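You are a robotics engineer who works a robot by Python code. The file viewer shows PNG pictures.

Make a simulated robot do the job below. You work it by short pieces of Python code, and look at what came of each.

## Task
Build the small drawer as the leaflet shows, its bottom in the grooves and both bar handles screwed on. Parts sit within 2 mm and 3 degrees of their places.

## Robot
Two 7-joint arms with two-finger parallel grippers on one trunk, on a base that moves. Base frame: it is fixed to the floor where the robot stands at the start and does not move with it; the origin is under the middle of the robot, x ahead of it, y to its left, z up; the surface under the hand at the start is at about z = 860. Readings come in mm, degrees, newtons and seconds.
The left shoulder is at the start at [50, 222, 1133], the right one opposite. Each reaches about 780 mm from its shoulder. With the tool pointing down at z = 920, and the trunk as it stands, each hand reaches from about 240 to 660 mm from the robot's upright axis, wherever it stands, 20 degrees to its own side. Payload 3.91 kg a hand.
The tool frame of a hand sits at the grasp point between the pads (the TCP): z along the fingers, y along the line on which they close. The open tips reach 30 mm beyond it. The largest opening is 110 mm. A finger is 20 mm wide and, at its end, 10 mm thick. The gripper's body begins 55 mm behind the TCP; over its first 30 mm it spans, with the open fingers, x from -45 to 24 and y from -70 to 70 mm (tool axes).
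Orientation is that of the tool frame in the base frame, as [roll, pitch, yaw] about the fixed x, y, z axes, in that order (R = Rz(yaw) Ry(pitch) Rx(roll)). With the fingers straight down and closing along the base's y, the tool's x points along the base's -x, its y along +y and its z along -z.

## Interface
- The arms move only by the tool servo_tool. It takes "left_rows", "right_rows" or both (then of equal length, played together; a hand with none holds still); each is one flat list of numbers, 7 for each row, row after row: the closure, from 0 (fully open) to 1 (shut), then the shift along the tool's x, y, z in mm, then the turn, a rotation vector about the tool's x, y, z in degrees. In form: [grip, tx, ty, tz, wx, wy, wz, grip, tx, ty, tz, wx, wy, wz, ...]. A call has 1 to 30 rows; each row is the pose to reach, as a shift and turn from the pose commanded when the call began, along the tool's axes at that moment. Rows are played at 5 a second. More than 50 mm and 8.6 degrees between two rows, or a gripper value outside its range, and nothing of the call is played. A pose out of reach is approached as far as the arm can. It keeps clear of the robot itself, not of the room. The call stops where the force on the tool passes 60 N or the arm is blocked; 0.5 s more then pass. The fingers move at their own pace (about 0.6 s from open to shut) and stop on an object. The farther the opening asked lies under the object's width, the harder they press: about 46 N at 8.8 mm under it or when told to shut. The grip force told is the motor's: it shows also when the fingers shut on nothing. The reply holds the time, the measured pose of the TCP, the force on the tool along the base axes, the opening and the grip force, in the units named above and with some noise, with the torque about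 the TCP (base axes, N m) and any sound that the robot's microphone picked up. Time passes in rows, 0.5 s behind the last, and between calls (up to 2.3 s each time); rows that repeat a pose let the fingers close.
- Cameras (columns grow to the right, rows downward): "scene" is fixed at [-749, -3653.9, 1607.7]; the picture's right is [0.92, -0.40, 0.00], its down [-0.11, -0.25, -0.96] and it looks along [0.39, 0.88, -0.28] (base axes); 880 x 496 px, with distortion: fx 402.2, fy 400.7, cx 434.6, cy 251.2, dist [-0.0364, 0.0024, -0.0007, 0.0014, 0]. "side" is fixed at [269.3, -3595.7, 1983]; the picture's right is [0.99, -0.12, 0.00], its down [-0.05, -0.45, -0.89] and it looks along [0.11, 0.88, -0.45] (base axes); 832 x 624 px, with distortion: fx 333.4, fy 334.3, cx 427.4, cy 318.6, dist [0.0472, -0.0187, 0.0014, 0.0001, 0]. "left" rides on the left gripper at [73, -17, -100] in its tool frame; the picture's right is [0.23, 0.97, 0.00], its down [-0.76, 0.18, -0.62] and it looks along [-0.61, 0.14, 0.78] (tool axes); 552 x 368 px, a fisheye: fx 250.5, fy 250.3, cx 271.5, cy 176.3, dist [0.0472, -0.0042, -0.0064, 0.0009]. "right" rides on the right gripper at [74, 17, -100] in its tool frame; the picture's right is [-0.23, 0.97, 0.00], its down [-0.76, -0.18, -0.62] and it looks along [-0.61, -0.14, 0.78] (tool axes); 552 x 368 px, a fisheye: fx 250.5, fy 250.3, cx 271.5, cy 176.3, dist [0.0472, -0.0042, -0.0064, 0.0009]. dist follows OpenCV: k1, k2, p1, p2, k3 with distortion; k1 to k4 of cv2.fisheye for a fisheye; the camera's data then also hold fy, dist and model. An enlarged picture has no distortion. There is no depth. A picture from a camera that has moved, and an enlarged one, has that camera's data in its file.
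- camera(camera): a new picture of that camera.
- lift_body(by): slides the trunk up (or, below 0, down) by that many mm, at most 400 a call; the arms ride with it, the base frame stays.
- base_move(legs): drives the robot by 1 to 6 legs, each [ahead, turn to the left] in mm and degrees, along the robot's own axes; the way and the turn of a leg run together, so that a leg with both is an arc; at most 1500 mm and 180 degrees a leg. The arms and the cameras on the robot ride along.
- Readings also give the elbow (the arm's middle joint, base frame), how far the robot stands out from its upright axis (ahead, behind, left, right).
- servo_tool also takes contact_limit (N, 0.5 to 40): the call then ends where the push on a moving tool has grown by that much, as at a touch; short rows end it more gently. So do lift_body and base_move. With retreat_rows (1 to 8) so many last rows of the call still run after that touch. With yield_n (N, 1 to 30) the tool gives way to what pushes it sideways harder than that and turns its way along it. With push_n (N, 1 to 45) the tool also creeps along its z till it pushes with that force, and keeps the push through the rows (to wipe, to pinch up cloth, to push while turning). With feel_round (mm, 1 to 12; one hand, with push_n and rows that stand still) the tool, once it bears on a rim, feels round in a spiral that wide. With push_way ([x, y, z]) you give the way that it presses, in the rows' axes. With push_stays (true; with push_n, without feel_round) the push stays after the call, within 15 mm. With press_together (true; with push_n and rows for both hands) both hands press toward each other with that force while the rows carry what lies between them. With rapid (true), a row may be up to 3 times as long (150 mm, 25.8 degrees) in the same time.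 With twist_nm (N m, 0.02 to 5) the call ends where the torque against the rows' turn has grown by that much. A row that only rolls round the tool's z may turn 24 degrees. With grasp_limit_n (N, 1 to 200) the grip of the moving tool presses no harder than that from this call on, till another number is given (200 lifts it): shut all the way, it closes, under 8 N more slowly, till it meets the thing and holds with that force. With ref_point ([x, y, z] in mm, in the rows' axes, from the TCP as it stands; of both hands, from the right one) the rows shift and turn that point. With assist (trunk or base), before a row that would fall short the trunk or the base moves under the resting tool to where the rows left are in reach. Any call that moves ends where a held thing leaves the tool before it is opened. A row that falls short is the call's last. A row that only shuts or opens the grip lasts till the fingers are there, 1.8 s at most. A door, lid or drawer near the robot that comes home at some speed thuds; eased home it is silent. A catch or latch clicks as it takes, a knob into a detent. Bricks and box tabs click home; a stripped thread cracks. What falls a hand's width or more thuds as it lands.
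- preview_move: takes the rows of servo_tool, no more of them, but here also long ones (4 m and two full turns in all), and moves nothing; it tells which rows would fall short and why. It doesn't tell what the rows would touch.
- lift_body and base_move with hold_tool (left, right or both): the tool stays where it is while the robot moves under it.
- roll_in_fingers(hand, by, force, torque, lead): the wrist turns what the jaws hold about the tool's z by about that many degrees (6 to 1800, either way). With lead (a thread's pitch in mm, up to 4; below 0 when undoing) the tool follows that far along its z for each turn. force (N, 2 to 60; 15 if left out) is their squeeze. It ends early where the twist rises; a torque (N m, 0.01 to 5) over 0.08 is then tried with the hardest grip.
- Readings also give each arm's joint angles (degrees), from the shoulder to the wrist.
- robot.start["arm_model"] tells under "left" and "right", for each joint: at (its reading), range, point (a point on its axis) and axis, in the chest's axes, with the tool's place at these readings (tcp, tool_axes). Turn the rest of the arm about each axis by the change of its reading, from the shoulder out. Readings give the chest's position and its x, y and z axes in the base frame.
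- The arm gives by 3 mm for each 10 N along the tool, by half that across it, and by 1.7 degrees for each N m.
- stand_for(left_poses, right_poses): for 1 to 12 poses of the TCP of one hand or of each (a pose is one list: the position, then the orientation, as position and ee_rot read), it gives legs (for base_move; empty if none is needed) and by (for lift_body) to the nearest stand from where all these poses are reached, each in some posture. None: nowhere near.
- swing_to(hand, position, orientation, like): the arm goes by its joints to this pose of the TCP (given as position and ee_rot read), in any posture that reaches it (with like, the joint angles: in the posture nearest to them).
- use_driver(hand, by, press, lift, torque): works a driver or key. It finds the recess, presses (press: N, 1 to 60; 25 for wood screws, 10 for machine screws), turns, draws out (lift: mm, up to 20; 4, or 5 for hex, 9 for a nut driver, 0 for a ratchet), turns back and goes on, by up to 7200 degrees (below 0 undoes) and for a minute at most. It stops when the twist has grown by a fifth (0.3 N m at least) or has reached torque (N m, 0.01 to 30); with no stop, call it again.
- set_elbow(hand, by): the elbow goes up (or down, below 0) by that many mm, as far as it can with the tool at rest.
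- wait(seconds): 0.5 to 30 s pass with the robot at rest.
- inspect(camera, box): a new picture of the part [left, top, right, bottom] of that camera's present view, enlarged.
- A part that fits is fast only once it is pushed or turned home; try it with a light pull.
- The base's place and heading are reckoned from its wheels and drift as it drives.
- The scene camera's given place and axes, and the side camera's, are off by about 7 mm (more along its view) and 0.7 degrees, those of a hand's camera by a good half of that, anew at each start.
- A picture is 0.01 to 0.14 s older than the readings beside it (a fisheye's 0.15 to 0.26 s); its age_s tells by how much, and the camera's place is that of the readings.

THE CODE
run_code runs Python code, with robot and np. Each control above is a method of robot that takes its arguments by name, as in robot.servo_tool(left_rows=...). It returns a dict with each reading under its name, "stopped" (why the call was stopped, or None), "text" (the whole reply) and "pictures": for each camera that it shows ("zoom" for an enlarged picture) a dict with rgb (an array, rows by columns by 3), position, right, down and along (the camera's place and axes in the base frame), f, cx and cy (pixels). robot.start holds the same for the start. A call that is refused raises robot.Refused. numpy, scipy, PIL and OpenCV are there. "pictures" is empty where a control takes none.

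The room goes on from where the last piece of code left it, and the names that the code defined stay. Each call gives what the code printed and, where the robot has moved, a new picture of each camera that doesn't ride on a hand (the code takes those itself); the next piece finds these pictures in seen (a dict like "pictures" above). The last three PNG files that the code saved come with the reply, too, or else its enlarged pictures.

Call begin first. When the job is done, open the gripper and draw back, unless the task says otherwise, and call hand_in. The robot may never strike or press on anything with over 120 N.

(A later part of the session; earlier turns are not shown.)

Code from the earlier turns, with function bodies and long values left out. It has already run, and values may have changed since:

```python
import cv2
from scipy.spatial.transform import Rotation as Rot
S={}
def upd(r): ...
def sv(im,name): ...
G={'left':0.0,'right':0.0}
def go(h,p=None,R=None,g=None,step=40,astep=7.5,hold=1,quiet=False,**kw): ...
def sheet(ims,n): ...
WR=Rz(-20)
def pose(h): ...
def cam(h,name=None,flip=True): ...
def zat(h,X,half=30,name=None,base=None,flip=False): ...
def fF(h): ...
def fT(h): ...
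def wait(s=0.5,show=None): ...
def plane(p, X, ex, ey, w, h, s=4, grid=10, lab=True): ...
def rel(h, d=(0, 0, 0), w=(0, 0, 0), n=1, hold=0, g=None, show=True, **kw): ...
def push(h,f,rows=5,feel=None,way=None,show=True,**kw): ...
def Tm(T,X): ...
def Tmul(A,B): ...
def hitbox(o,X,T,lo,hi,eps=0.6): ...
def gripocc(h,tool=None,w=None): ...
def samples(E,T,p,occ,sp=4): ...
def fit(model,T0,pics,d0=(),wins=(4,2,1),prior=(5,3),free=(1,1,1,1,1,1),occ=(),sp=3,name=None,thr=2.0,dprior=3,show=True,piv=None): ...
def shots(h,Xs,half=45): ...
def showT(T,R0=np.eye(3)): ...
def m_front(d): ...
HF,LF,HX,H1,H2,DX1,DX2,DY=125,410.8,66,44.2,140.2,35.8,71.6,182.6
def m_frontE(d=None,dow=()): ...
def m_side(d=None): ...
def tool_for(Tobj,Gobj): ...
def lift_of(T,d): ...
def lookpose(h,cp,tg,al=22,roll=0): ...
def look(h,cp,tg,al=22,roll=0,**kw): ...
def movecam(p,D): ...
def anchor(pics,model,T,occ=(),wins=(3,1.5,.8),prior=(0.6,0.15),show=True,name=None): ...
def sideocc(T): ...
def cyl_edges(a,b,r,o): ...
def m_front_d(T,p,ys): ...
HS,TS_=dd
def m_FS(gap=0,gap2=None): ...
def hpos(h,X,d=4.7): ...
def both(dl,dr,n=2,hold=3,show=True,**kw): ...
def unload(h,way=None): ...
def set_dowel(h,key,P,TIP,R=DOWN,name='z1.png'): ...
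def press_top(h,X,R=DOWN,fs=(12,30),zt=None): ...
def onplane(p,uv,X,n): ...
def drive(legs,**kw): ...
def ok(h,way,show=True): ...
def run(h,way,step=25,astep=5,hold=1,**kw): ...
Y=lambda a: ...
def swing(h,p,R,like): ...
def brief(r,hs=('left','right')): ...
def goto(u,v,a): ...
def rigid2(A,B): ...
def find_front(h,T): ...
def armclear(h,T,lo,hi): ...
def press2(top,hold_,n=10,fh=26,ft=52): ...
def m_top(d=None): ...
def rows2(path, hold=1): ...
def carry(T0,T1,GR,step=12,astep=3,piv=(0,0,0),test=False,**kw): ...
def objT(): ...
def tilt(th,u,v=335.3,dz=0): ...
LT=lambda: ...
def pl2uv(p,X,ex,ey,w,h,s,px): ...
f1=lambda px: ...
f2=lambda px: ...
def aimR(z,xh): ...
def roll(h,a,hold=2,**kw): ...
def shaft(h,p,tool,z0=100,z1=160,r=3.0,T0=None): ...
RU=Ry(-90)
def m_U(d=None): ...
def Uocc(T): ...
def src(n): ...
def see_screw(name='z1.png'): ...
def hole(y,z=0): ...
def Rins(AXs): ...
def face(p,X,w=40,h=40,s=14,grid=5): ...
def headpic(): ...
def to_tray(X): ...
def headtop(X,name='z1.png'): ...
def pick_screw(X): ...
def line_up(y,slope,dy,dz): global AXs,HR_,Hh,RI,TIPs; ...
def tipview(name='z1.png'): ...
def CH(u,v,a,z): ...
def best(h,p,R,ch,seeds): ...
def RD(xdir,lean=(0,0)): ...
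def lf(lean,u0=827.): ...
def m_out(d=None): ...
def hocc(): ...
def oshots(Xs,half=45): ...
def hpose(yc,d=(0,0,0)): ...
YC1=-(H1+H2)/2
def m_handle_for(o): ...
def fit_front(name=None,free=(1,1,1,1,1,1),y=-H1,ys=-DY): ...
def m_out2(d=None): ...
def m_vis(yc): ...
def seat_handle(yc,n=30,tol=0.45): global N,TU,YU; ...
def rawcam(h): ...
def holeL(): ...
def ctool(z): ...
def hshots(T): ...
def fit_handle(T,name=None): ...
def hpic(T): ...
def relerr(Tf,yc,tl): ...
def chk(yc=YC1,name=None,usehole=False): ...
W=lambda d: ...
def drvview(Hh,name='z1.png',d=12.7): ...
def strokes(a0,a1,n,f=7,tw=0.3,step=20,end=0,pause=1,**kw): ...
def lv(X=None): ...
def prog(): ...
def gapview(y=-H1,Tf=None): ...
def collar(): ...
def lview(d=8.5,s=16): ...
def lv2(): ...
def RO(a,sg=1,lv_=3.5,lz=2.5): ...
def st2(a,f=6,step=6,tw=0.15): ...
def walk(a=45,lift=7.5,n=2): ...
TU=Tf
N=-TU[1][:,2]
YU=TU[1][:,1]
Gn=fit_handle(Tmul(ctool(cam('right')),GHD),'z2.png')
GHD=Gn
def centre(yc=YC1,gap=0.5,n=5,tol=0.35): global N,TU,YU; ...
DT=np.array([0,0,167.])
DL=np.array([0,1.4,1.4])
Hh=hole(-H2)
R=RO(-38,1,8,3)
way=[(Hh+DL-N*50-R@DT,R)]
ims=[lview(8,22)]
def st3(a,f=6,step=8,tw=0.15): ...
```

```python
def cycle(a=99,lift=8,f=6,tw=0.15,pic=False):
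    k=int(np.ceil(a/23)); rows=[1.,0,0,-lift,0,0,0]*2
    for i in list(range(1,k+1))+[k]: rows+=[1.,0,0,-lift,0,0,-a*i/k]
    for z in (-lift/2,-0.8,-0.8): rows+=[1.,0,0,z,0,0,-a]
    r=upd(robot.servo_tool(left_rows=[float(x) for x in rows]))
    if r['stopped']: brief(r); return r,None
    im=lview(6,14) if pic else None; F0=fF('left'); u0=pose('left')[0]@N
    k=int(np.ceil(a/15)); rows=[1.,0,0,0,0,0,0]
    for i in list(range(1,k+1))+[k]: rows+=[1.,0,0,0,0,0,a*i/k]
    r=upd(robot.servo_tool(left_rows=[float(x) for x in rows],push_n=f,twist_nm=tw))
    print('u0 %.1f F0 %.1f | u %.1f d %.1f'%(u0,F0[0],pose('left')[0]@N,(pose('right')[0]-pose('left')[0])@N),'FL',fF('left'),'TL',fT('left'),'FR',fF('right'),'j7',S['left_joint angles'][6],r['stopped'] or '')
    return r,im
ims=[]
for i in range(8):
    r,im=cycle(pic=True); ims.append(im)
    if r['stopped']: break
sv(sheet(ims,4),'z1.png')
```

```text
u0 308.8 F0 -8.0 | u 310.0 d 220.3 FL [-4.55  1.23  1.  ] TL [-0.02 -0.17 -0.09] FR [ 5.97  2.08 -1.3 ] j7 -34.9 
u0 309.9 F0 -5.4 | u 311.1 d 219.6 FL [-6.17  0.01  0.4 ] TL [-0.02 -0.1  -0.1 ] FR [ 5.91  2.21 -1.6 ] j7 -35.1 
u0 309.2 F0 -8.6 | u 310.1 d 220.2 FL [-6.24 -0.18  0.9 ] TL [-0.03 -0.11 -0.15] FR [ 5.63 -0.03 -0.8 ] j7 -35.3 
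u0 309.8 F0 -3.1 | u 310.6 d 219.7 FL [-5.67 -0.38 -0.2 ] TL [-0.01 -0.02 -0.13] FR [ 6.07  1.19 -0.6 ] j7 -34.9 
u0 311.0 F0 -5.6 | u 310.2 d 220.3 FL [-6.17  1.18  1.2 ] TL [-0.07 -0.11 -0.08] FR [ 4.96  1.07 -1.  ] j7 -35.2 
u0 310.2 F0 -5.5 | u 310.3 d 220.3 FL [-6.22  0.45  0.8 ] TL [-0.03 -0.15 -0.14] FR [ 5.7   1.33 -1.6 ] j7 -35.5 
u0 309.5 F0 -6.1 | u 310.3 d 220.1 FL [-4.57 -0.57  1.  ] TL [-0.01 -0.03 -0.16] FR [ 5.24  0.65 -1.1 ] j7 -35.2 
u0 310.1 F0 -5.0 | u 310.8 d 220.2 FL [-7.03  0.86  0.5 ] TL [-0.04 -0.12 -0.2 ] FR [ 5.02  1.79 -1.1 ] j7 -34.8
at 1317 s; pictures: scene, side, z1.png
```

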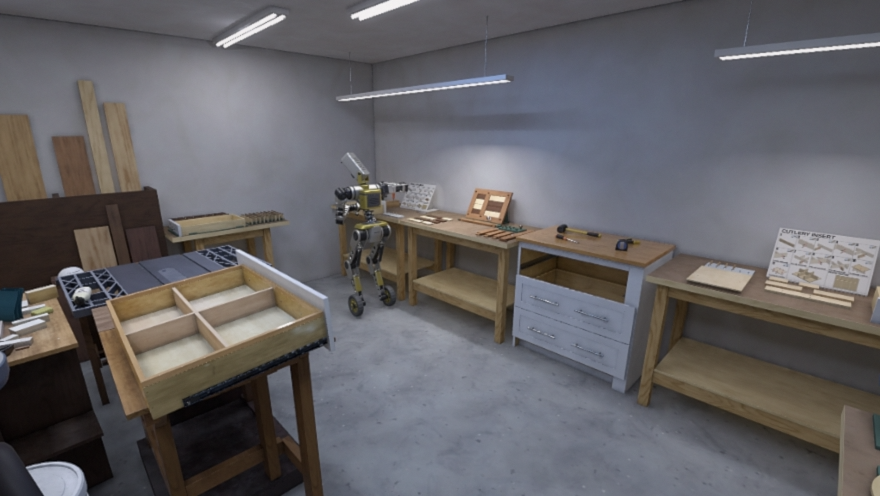

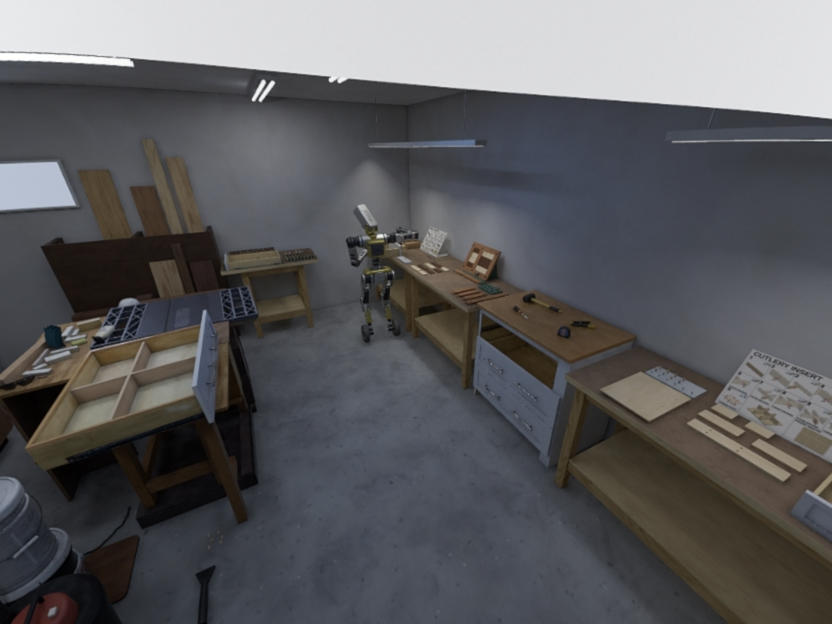

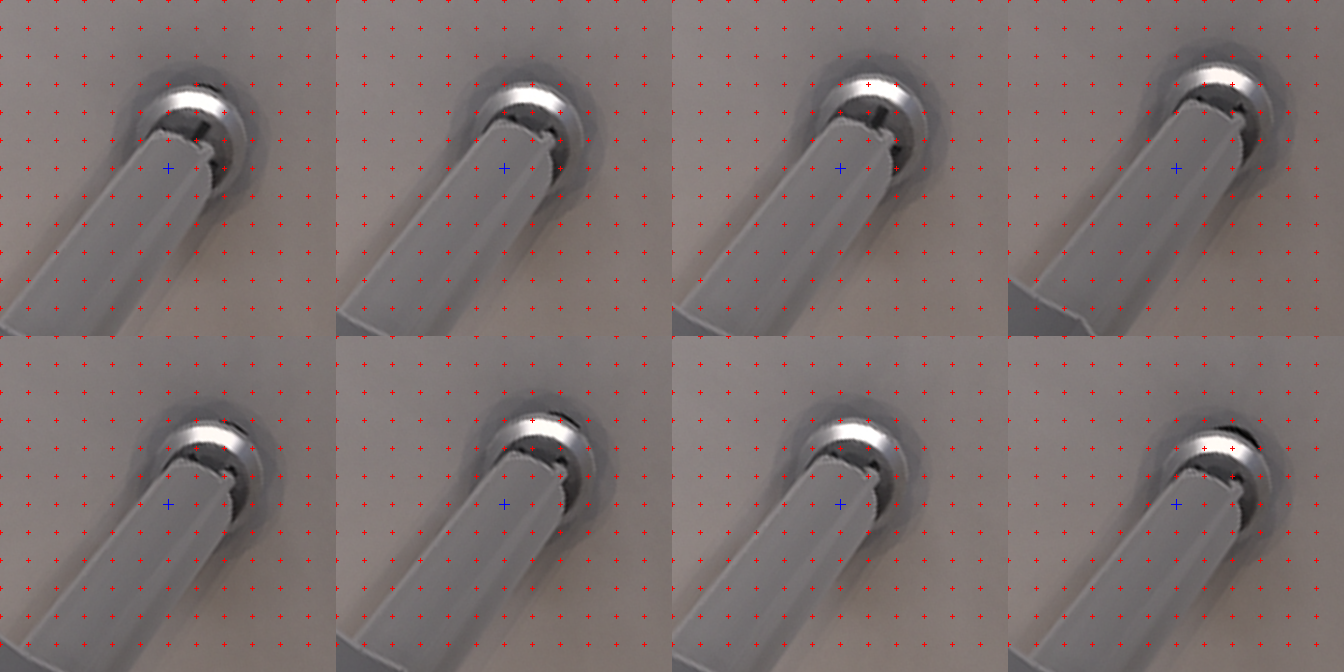

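```python
rel('left',-pose('left')[1][:,2]*18,n=3,hold=1,show=False); roll('left',-90); i1=lview(9,22)
rel('right',N*4,n=2,hold=3); i2=lview(9,22)
sv(np.hstack([i1,i2]),'z1.png'); sv(gapview(),'z2.png')
```

```text
t=1320 stop=None | r p=[531.2 253.2 951.3] z=[-0.002  0.016 -1.   ] x=[-0.01  1.    0.02] F=[ 0.4  0.7 -2.2] T=[0.   0.   0.02] w=10.8 g=46
at 1321 s; pictures: scene, side, z1.png, z2.png
```

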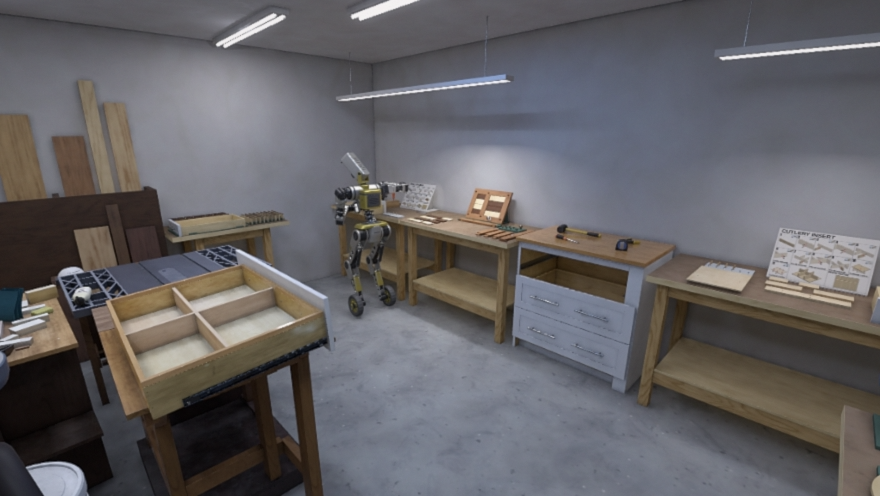

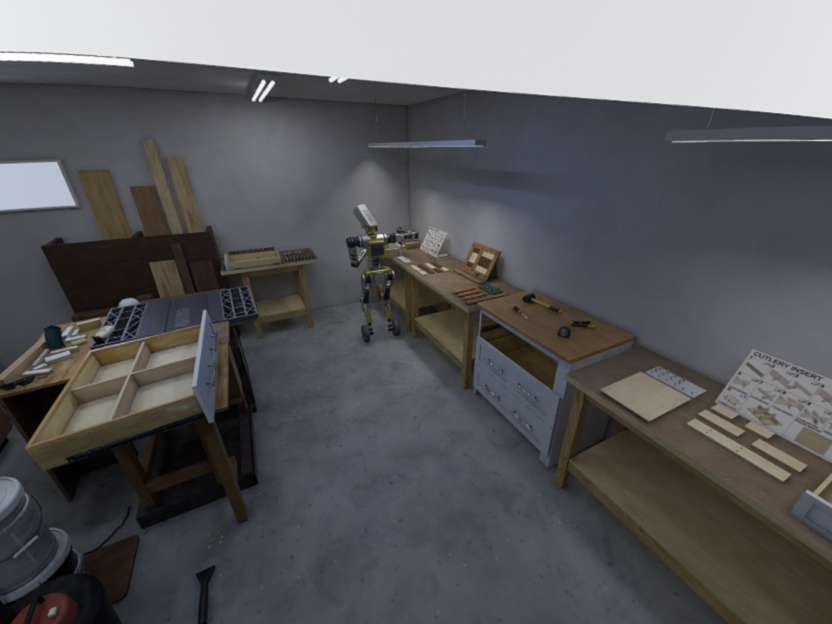

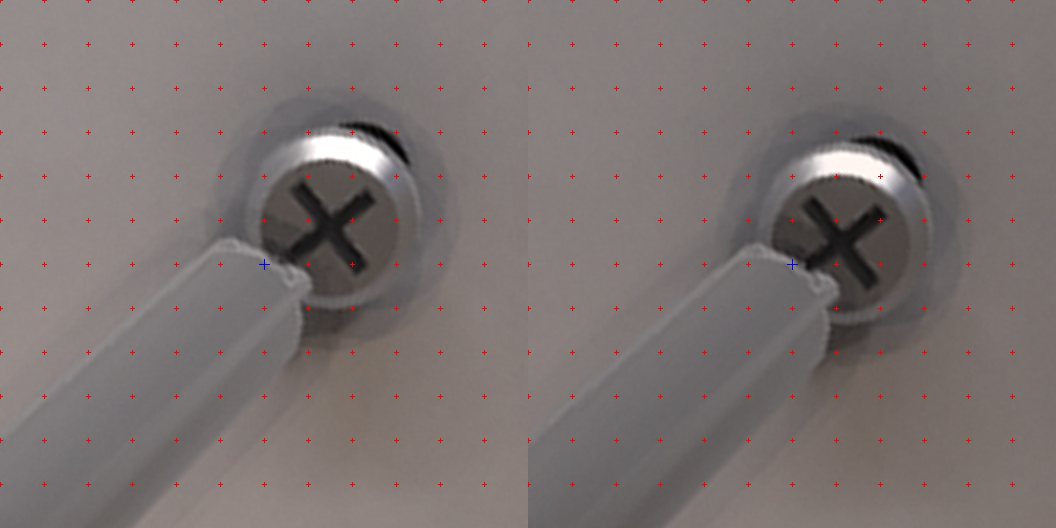

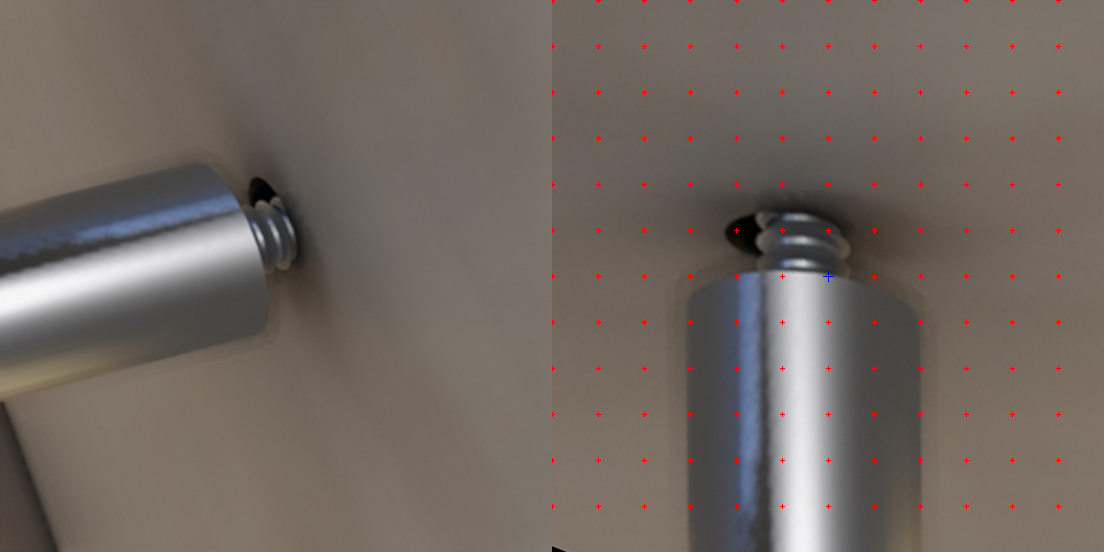

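```python
rel('left',-N*95,n=4,hold=2,show=False)
Gn=fit_handle(Tmul(ctool(cam('right')),GHD)); print(Gn[0]-GHD[0],np.degrees(Rot.from_matrix(Gn[1]@GHD[1].T).as_rotvec())); GHD=Gn
o=centre(); showT(TU,RU)
Hh=hole(-H2); R=RO(-17,1,3.5,2.5); DL=np.array([0,0.8,0.5])
run('left',[(Hh+DL-N*50-R@DT,R)],hold=2)
go('left',Hh+DL-N*10-R@(DT+[0,0,5]),R,step=3,hold=2,contact_limit=2.5)
sv(lview(10,22),'z1.png')
```

```text
fit n=179 med=0.05 in0.4=99% dx [-0.08  0.02  0.85] dw [0.16 1.75 0.01] dims []
[-0.    0.01 -0.85] [1.75 0.18 0.02]
near (gap,v,z) [3.96 0.81 0.93] far [4.75 0.82 0.36] turn [0.33 2.25 0.47]
near (gap,v,z) [ 0.24 -0.79 -0.45] far [ 0.72 -0.79  0.09] turn [-0.33  2.01  0.28]
near (gap,v,z) [ 0.83 -0.04 -0.44] far [ 1.61 -0.03 -0.81] turn [0.22 2.17 0.46]
near (gap,v,z) [ 0.2  -0.52  0.65] far [ 0.61 -0.51  0.22] turn [0.26 2.08 0.25]
near (gap,v,z) [ 0.3   0.79 -1.07] far [ 0.82  0.8  -0.15] turn [-0.55  1.99  0.3 ]
near (gap,v,z) [0.22 0.09 0.22] far [ 0.99  0.09 -0.05] turn [0.15 2.13 0.46]
T [476.51 344.45 856.89] [-0.12 -0.01 -0.08]
t=1331 stop=None | l p=[258.1 218.8 931.4] z=[ 0.997 -0.063 -0.045] x=[-0.05 -0.95  0.3 ] F=[ 0.1  0.2 -0.7] T=[0.01 0.06 0.05] w=26.4 g=46
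[17.7, -0.8, -36.9, 95.9, 83.1, -56.7, 43.9]
t=1334 stop=None | l p=[296.1 215.3 930.7] z=[ 0.997 -0.063 -0.04 ] x=[-0.05 -0.95  0.29] F=[-0.3 -0.6 -1.2] T=[ 0.02  0.   -0.03] w=26.4 g=46
at 1334 s; pictures: scene, side, z1.png
```

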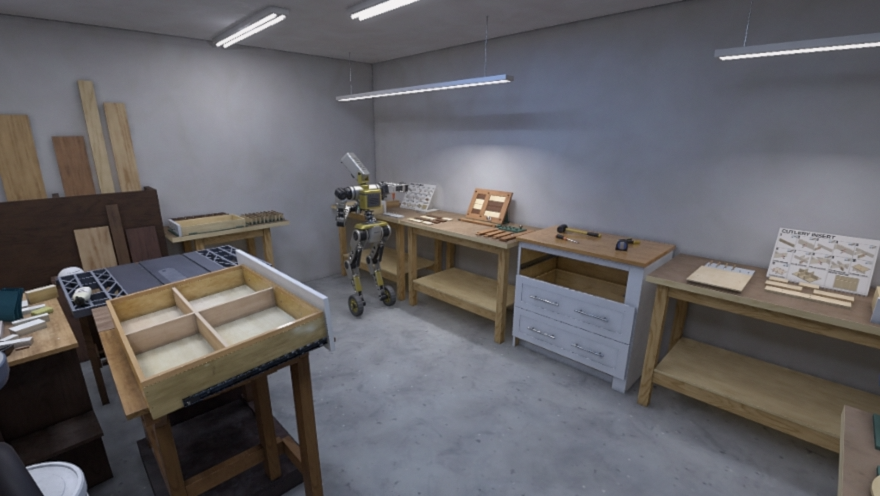

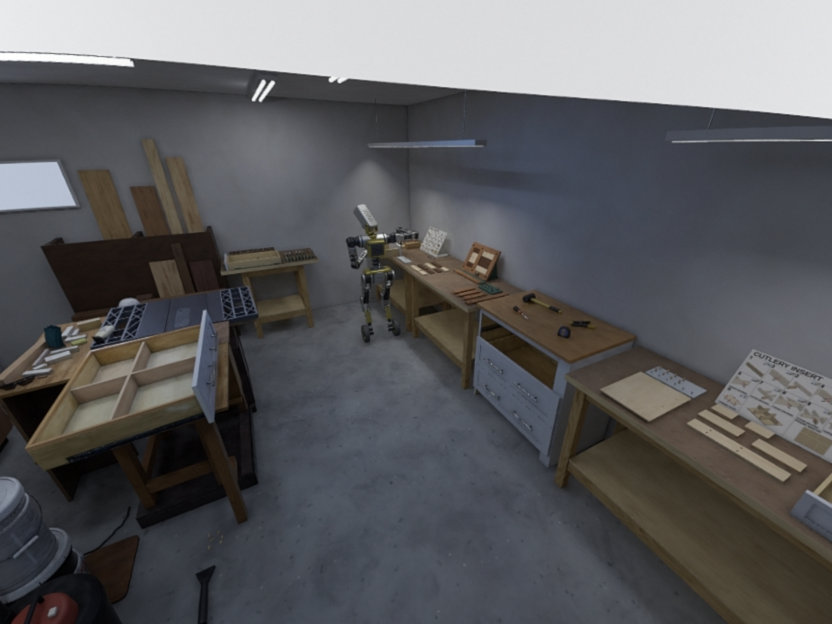

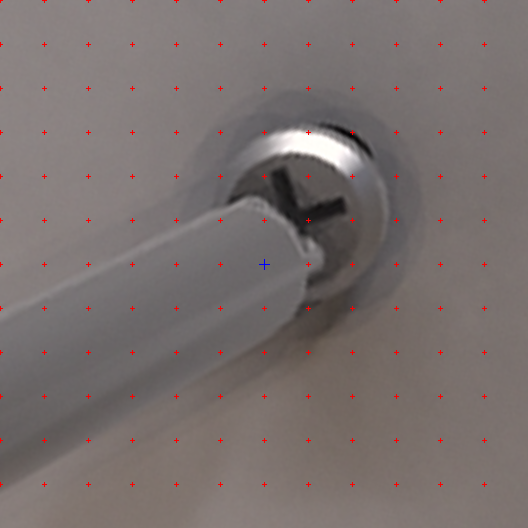

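```python
rel('left',-N*105,n=4,hold=2,show=False)
def centre(yc=YC1,gap=0.5,n=6,tol=0.35,dz=0,dv=0):
    global TU,N,YU
    for i in range(n):
        o,w,Tf=chk(yc); TU=Tf; N=-TU[1][:,2]; YU=TU[1][:,1]; e=(o[0]+o[1])/2-[gap,dv,dz]
        if abs(e[1])<tol and abs(e[2])<tol and abs(e[0])<0.9 and abs(w[0])<0.35 and abs(w[1])<0.7: return o
        ww=np.array([-w[0]*0.7*(abs(w[0])>0.25),-w[1]*(abs(w[1])>0.5),0]); k=1 if i==0 else 0.7
        rel('right',W((2.5,0,0)),ww,hold=1,show=False,ref_point=[float(x) for x in GHD[0]]); rel('right',W(-k*e-[2.5,0,0]),hold=3,show=False)
    return chk(yc)[0]
o=centre(); 
Hh=hole(-H2); R=RO(-17,1,3.5,2.5); DL=np.array([0,1.0,1.8])
run('left',[(Hh+DL-N*50-R@DT,R)],hold=2)
go('left',Hh+DL-N*10-R@(DT+[0,0,5]),R,step=3,hold=2,contact_limit=2.5)
sv(lview(10,22),'z1.png')
```

```text
near (gap,v,z) [0.23 0.44 0.22] far [0.96 0.44 0.02] turn [0.11 2.08 0.43]
near (gap,v,z) [ 0.07 -1.36  0.2 ] far [ 0.63 -1.36 -0.34] turn [0.32 0.27 0.33]
near (gap,v,z) [-0.04 -0.26  0.59] far [ 0.28 -0.26 -0.03] turn [0.37 0.25 0.19]
near (gap,v,z) [0.11 0.39 0.58] far [0.43 0.4  0.68] turn [-0.06 -0.21  0.19]
near (gap,v,z) [ 0.05  0.21 -0.03] far [0.31 0.21 0.01] turn [-0.03 -0.22  0.16]
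t=1343 stop=None | l p=[261.2 215.6 936.1] z=[ 0.998 -0.055 -0.043] x=[-0.04 -0.95  0.3 ] F=[ 0.5  0.2 -1.1] T=[ 0.04  0.06 -0.01] w=26.4 g=46
[17.7, -0.8, -37.9, 97.0, 82.0, -55.7, 45.6]
t=1346 stop=None | l p=[294.2 214.5 933. ] z=[ 0.998 -0.055 -0.043] x=[-0.04 -0.95  0.3 ] F=[-0.2  1.3 -0.6] T=[ 0.02  0.03 -0.01] w=26.4 g=46
at 1346 s; pictures: scene, side, z1.png
```

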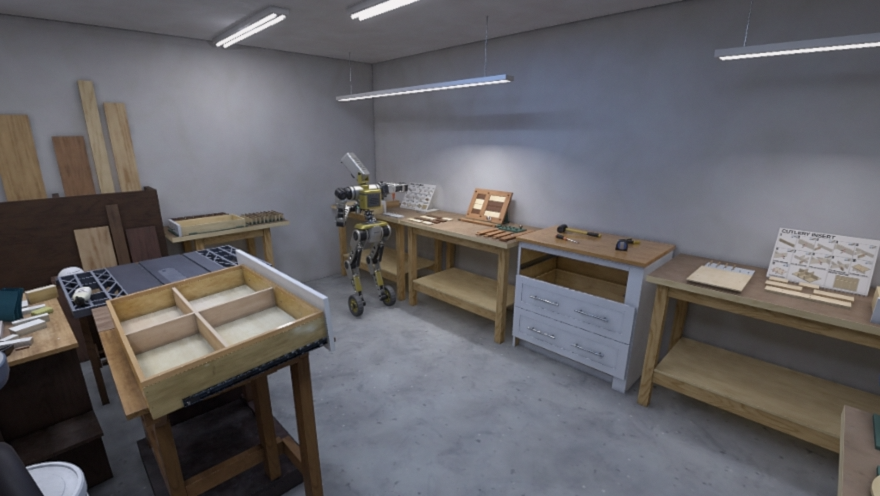

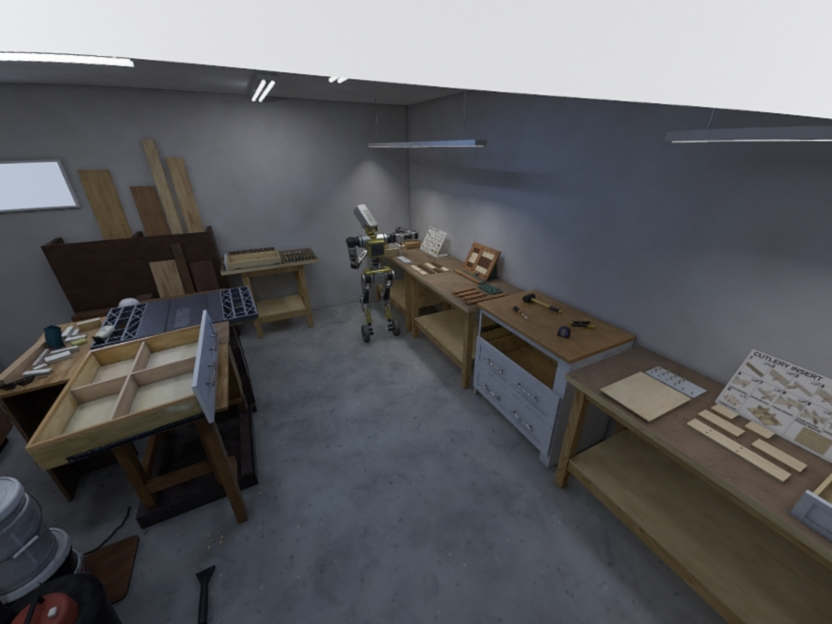

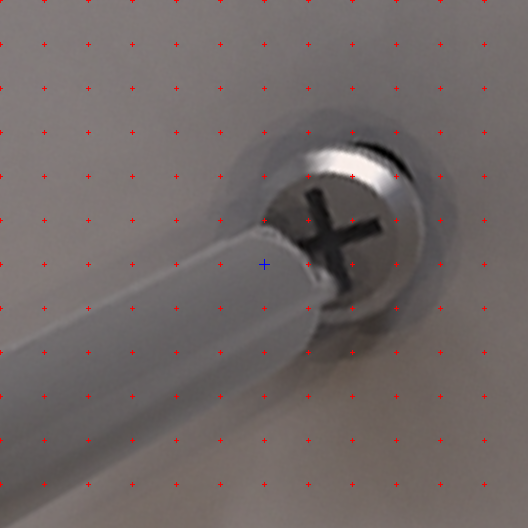

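```python
rel('left',W((3,0.3,1.0)),hold=3,show=False)
push('left',2,rows=12,way=N); ims=[lview(9,16)]
rel('left',W((0,0,1.3)),hold=3); ims.append(lview(9,16))
push('left',5,rows=10,way=N); ims.append(lview(9,16)); print(fF('right'),(pose('right')[0]-pose('left')[0])@N)
sv(np.hstack(ims),'z1.png')
```

```text
t=1349 stop=None | l p=[305.2 215.7 932.1] z=[ 0.997 -0.056 -0.045] x=[-0.04 -0.95  0.3 ] F=[-0.5  0.1 -1.7] T=[-0.02  0.07 -0.01] w=26.4 g=46
t=1350 stop=None | l p=[303.3 215.  933.6] z=[ 0.997 -0.055 -0.052] x=[-0.04 -0.95  0.3 ] F=[-1.9  0.5 -1.3] T=[ 0.04  0.14 -0.01] w=26.4 g=46
t=1352 stop=None | l p=[304.7 216.1 934.4] z=[ 0.997 -0.056 -0.045] x=[-0.04 -0.95  0.3 ] F=[-5.1 -0.3 -2.3] T=[ 0.05  0.14 -0.01] w=26.4 g=46
[ 4.2   0.71 -0.6 ] 220.33069618947053
at 1353 s; pictures: scene, side, z1.png
```

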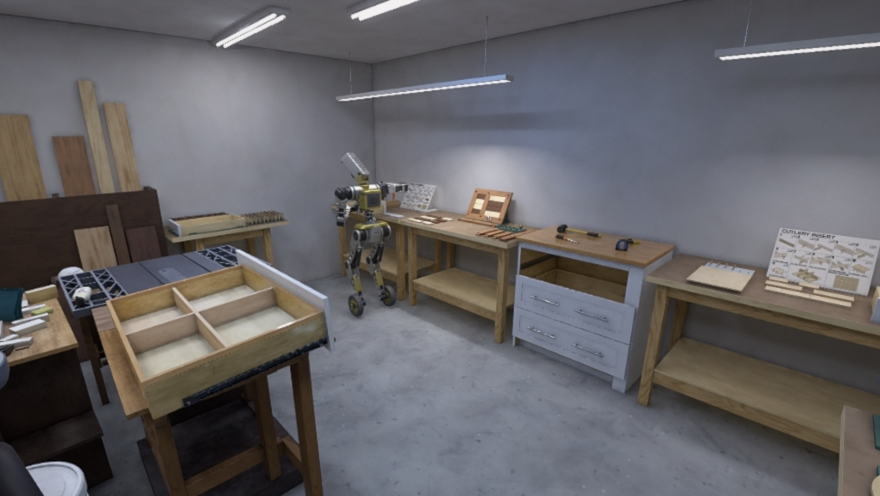

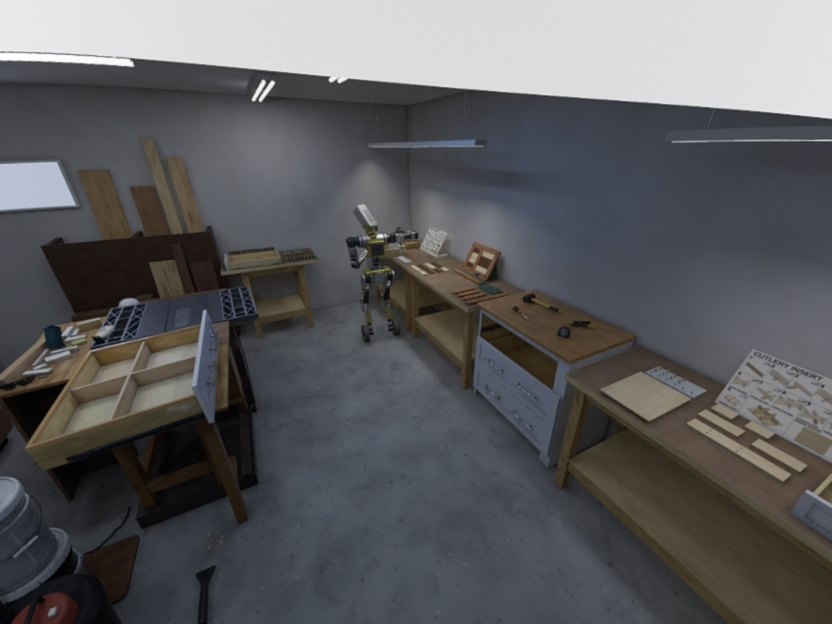

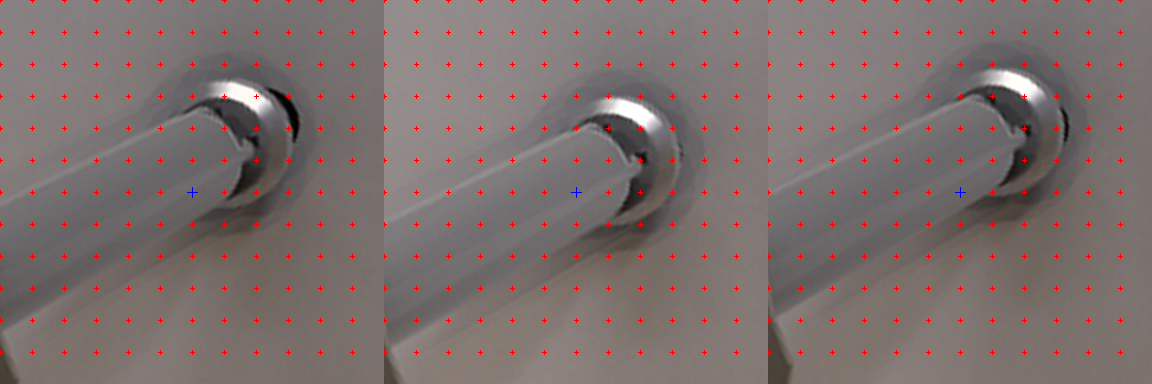

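```python
rel('left',W((0,0,-1.0)),hold=2,show=False)
r=st2(55,f=6,step=5)
def pulltest(back=-55):
    rel('left',-N*16,n=3,hold=1,show=False); roll('left',back); i1=lview(9,22)
    rel('right',N*4,n=2,hold=3,show=False); i2=lview(9,22); sv(np.hstack([i1,i2]),'z1.png')
pulltest()
```

```text
t=1356 stop=None | l p=[306.5 217.3 934.1] z=[ 0.997 -0.066 -0.049] x=[-0.08 -0.79 -0.6 ] F=[-5.3 -0.2 -1.2] T=[-0.01  0.13 -0.07] w=26.4 g=46
   right [ 5.48 -0.72 -1.  ] [-0.03 -0.13  0.29]
at 1359 s; pictures: scene, side, z1.png
```

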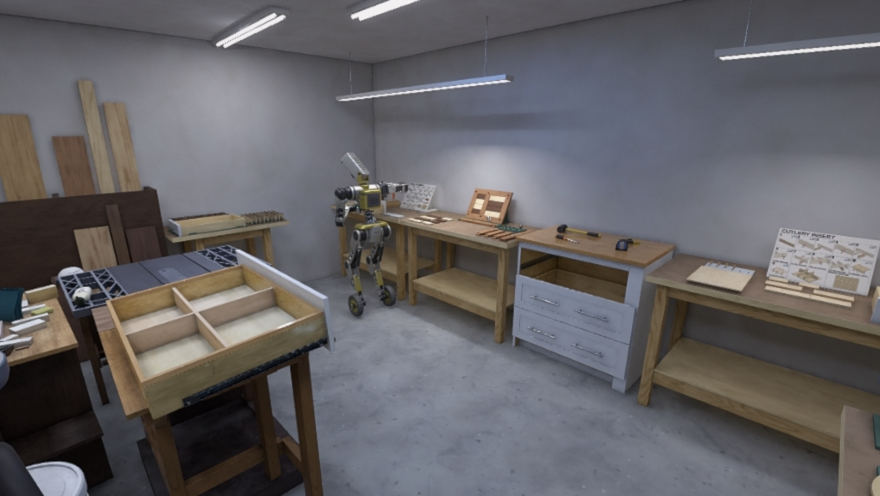

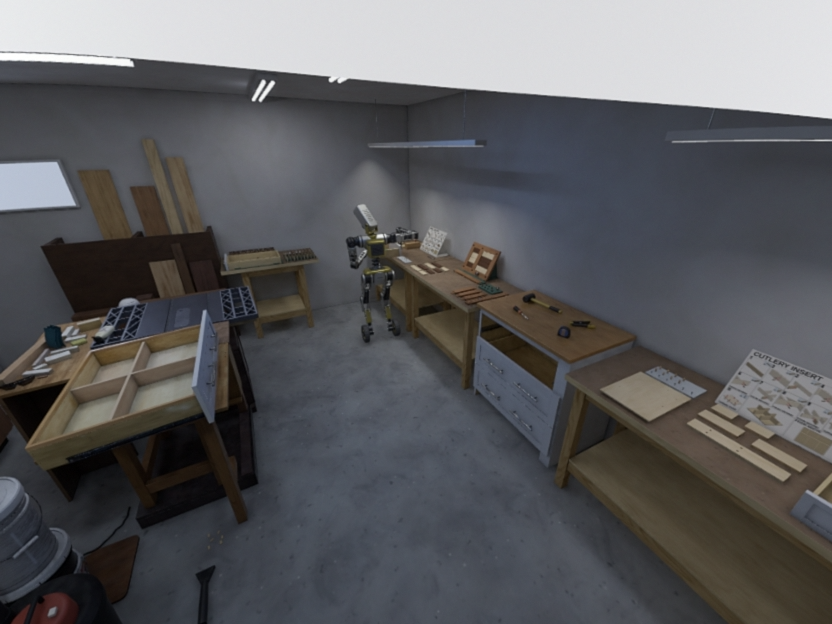

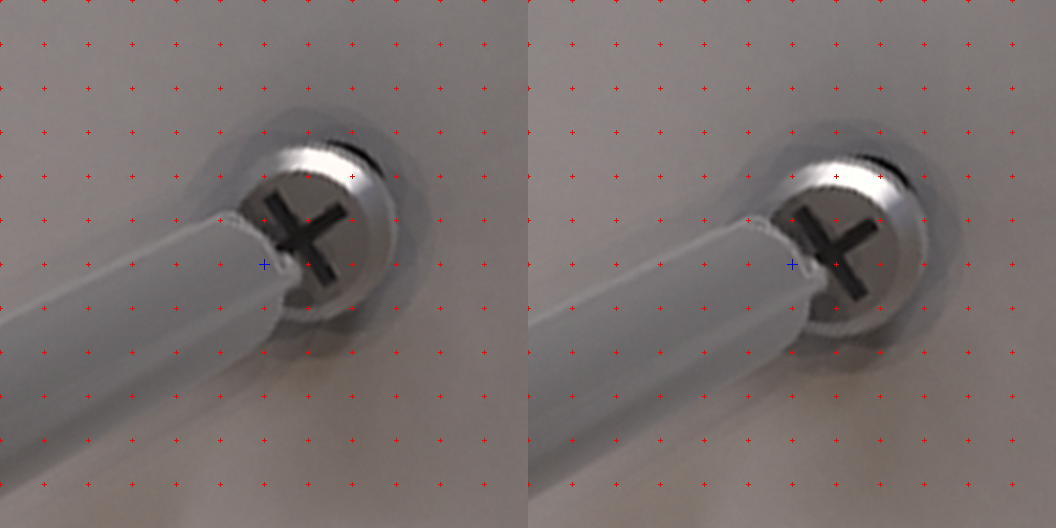

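```python
def wiggle(h,radii=((1.3,8),(2.2,12))):
    R0=pose(h)[1]; rows=[]
    pts=[(r*np.cos(t),r*np.sin(t)) for r,n in radii for t in np.linspace(0,2*np.pi,n,endpoint=False)]+[(radii[-1][0],0),(0,0),(0,0),(0,0)]
    for a,b in pts: rows+=[float(G[h])]+[float(x) for x in R0.T@(a*YU+[0,0,b])]+[0,0,0]
    return upd(robot.servo_tool(**{h+'_rows':rows}))
def ferr():
    b=cam('right'); T=Tmul(ctool(b),GHD); X=Tm(T,(3,-42,118)); z=zat('right',X,30,base=b); return plane(z,X,-T[1][:,1],T[1][:,2],30,40,12,2)
rel('right',-N*4,n=2,hold=2,show=False)
# bit back in, matched to the recess (now 18 deg further back than the bit)
rel('left',N*8,n=2,hold=2,show=False); push('left',6,rows=14,way=N); i1=lview(9,16); f1=ferr()
r=st2(12,f=6); r=st2(-14,f=6); i2=lview(9,16); f2=ferr()
r=wiggle('right'); brief(r); i3=lview(9,16); f3=ferr()
sv(np.hstack([i1,i2,i3]),'z1.png'); sv(np.hstack([f1,f2,f3]),'z2.png')
```

```text
t=1364 stop=None | l p=[304.5 216.7 932.9] z=[ 0.997 -0.062 -0.043] x=[-0.05 -0.95  0.3 ] F=[-5.7 -0.2 -0.6] T=[ 0.01  0.07 -0.06] w=26.4 g=46
t=1365 stop=None | l p=[305.7 217.2 931.6] z=[ 0.998 -0.059 -0.038] x=[-0.06 -0.99  0.09] F=[-4.6  0.4 -0.8] T=[ 0.    0.03 -0.06] w=26.4 g=46
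   right [ 4.48 -0.57 -1.7 ] [-0.03 -0.12  0.28]
t=1366 stop=None | l p=[306.6 215.8 932.4] z=[ 0.998 -0.056 -0.039] x=[-0.04 -0.94  0.33] F=[-3.5  0.3 -1. ] T=[-0.01  0.08  0.01] w=26.4 g=46
   right [ 3.75 -0.51 -0.8 ] [-0.02 -0.12  0.21]
t=1371 stop=None | l p=[306.8 215.7 932.8] z=[ 0.998 -0.055 -0.038] x=[-0.04 -0.94  0.33] F=[-3.9 -0.1  0. ] T=[-0.01  0.04 -0.03] w=26.4 g=46 | r p=[526.  254.2 952.2] z=[ 0.038  0.004 -0.999] x=[-0.01  1.    0.  ] F=[ 4.  -0.2 -1.8] T=[ 0.01 -0.1   0.21] w=10.8 g=46
at 1371 s; pictures: scene, side, z1.png, z2.png
```

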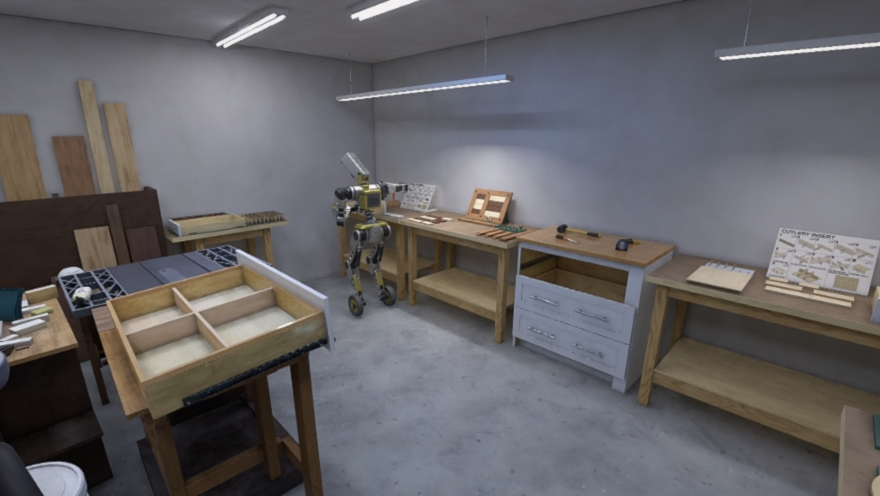

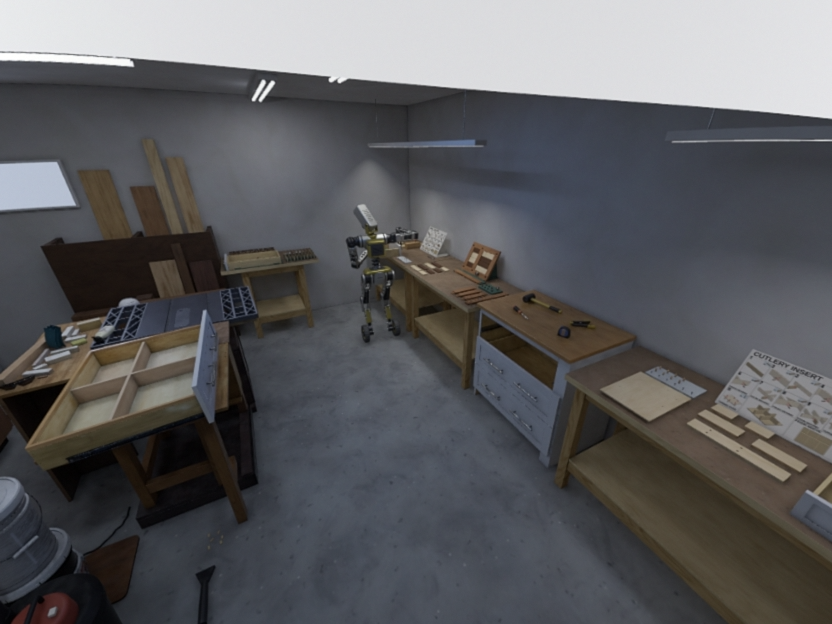

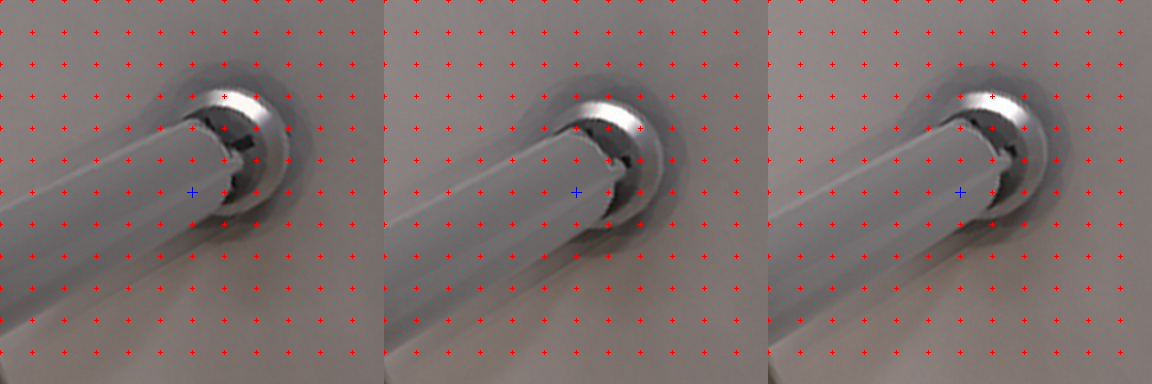

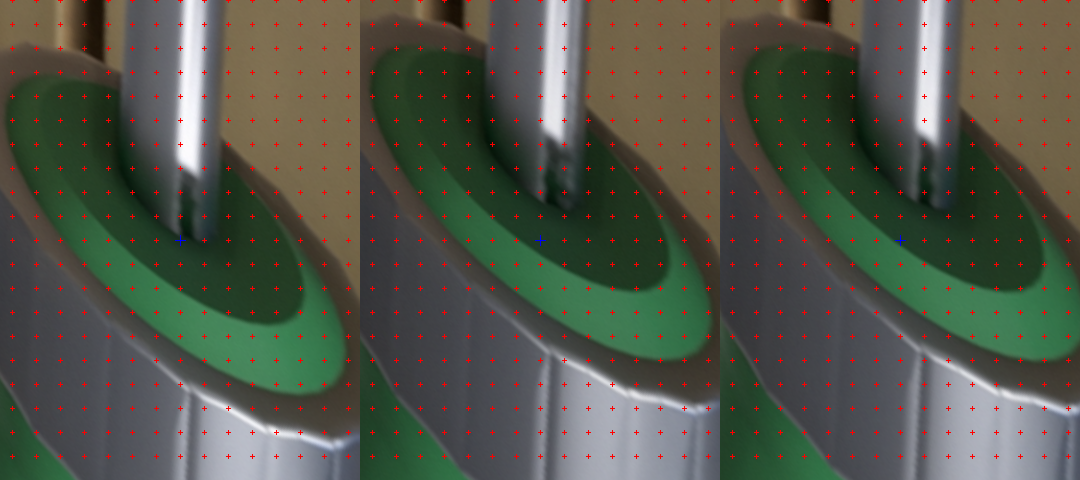

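```python
def mF(h): return WR@np.array(S[h+'_mean force'],float)
push('left',7,rows=8,way=N,show=False); ims=[ferr()]
for d in ((0,0,0),(0,0,3),(0,0,-3),(0,0,-3),(0,0,3)):
    rel('right',W(d),n=2,hold=2,show=False); wait(1.5); print(d,pose('right')[0],'R',fF('right'),fT('right'),'L',fF('left')); ims.append(ferr())
sv(np.hstack(ims[1:]),'z2.png')
```

```text
(0, 0, 0) [527.06 254.59 950.6 ] R [ 6.49  0.3  -1.1 ] [-0.02 -0.13  0.27] L [-5.66 -0.92 -0.6 ]
(0, 0, 3) [526.25 254.99 953.1 ] R [ 5.38 -1.   -2.6 ] [ 0.08 -0.18  0.31] L [-6.26  0.04 -0.7 ]
(0, 0, -3) [527.42 253.82 951.2 ] R [ 6.04 -0.07 -0.8 ] [-0.07 -0.17  0.31] L [-5.89  0.76 -0.5 ]
(0, 0, -3) [528.86 253.4  951.  ] R [ 6.13 -1.27  1.6 ] [-0.03 -0.08  0.34] L [-6.6   0.28 -1.9 ]
(0, 0, 3) [529.39 253.1  951.4 ] R [ 5.42 -0.59 -1.2 ] [ 0.02 -0.19  0.29] L [-5.93  0.67 -0.9 ]
at 1385 s; pictures: scene, side, z2.png
```

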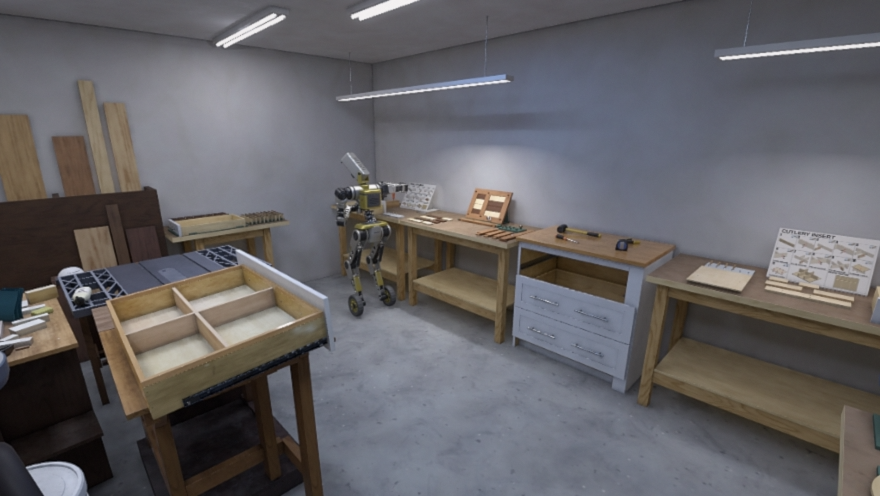

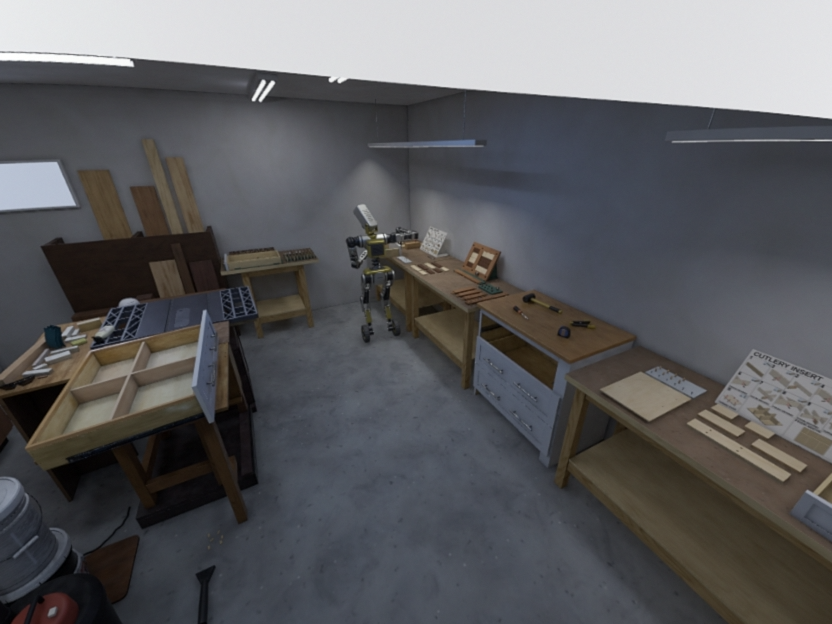

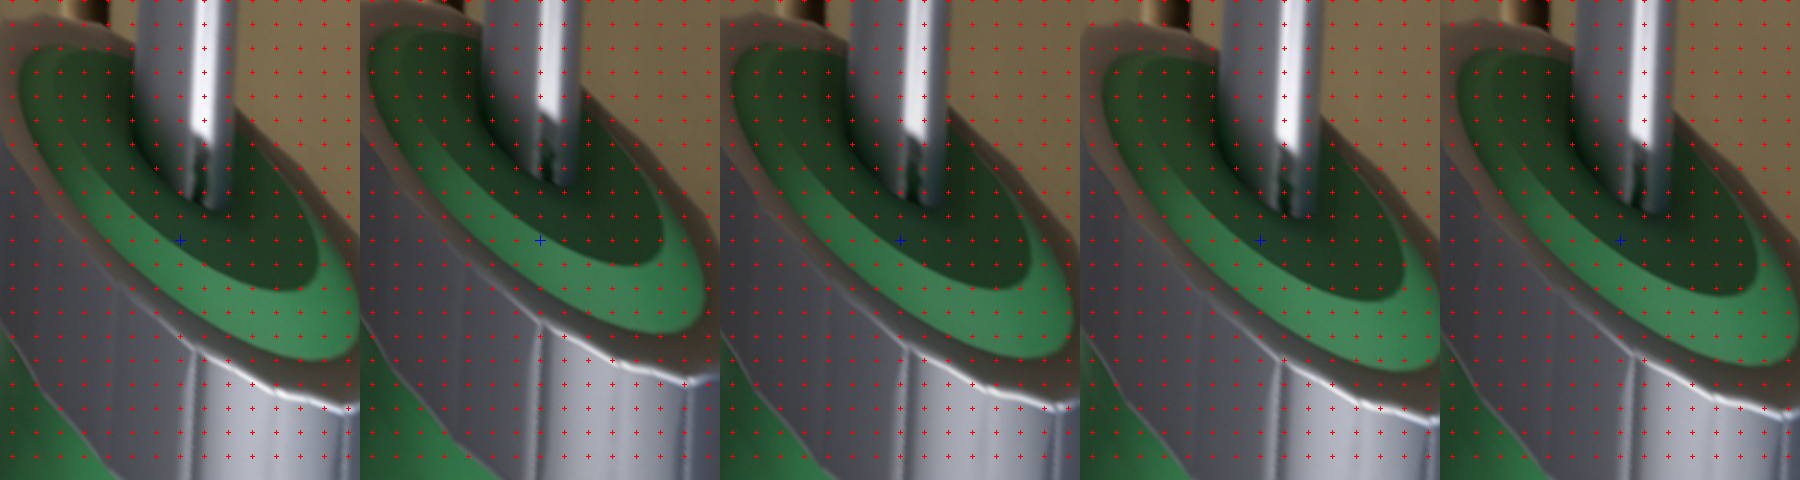

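```python
pw=lambda:[float(x) for x in pose('left')[1].T@N]
ims=[lv2()]; fs=[ferr()]
for i in range(4):
    r=strokes(55,0,1,f=7,tw=0.2,step=11,end=None,push_way=pw()); ims.append(lv2()); fs.append(ferr()); print(r['stopped'],fF('left'),fF('right'))
sv(np.hstack(ims),'z1.png'); sv(np.hstack(fs),'z2.png')
```

```text
None [-7.31 -1.07 -0.7 ] [ 7.47  0.05 -2.1 ]
None [-7.69 -0.07 -1.  ] [ 7.11  0.82 -1.4 ]
None [-7.01  0.32 -1.6 ] [ 6.66  0.77 -1.9 ]
None [-7.16 -0.37 -2.  ] [ 7.65 -0.34 -0.7 ]
at 1396 s; pictures: scene, side, z1.png, z2.png
```

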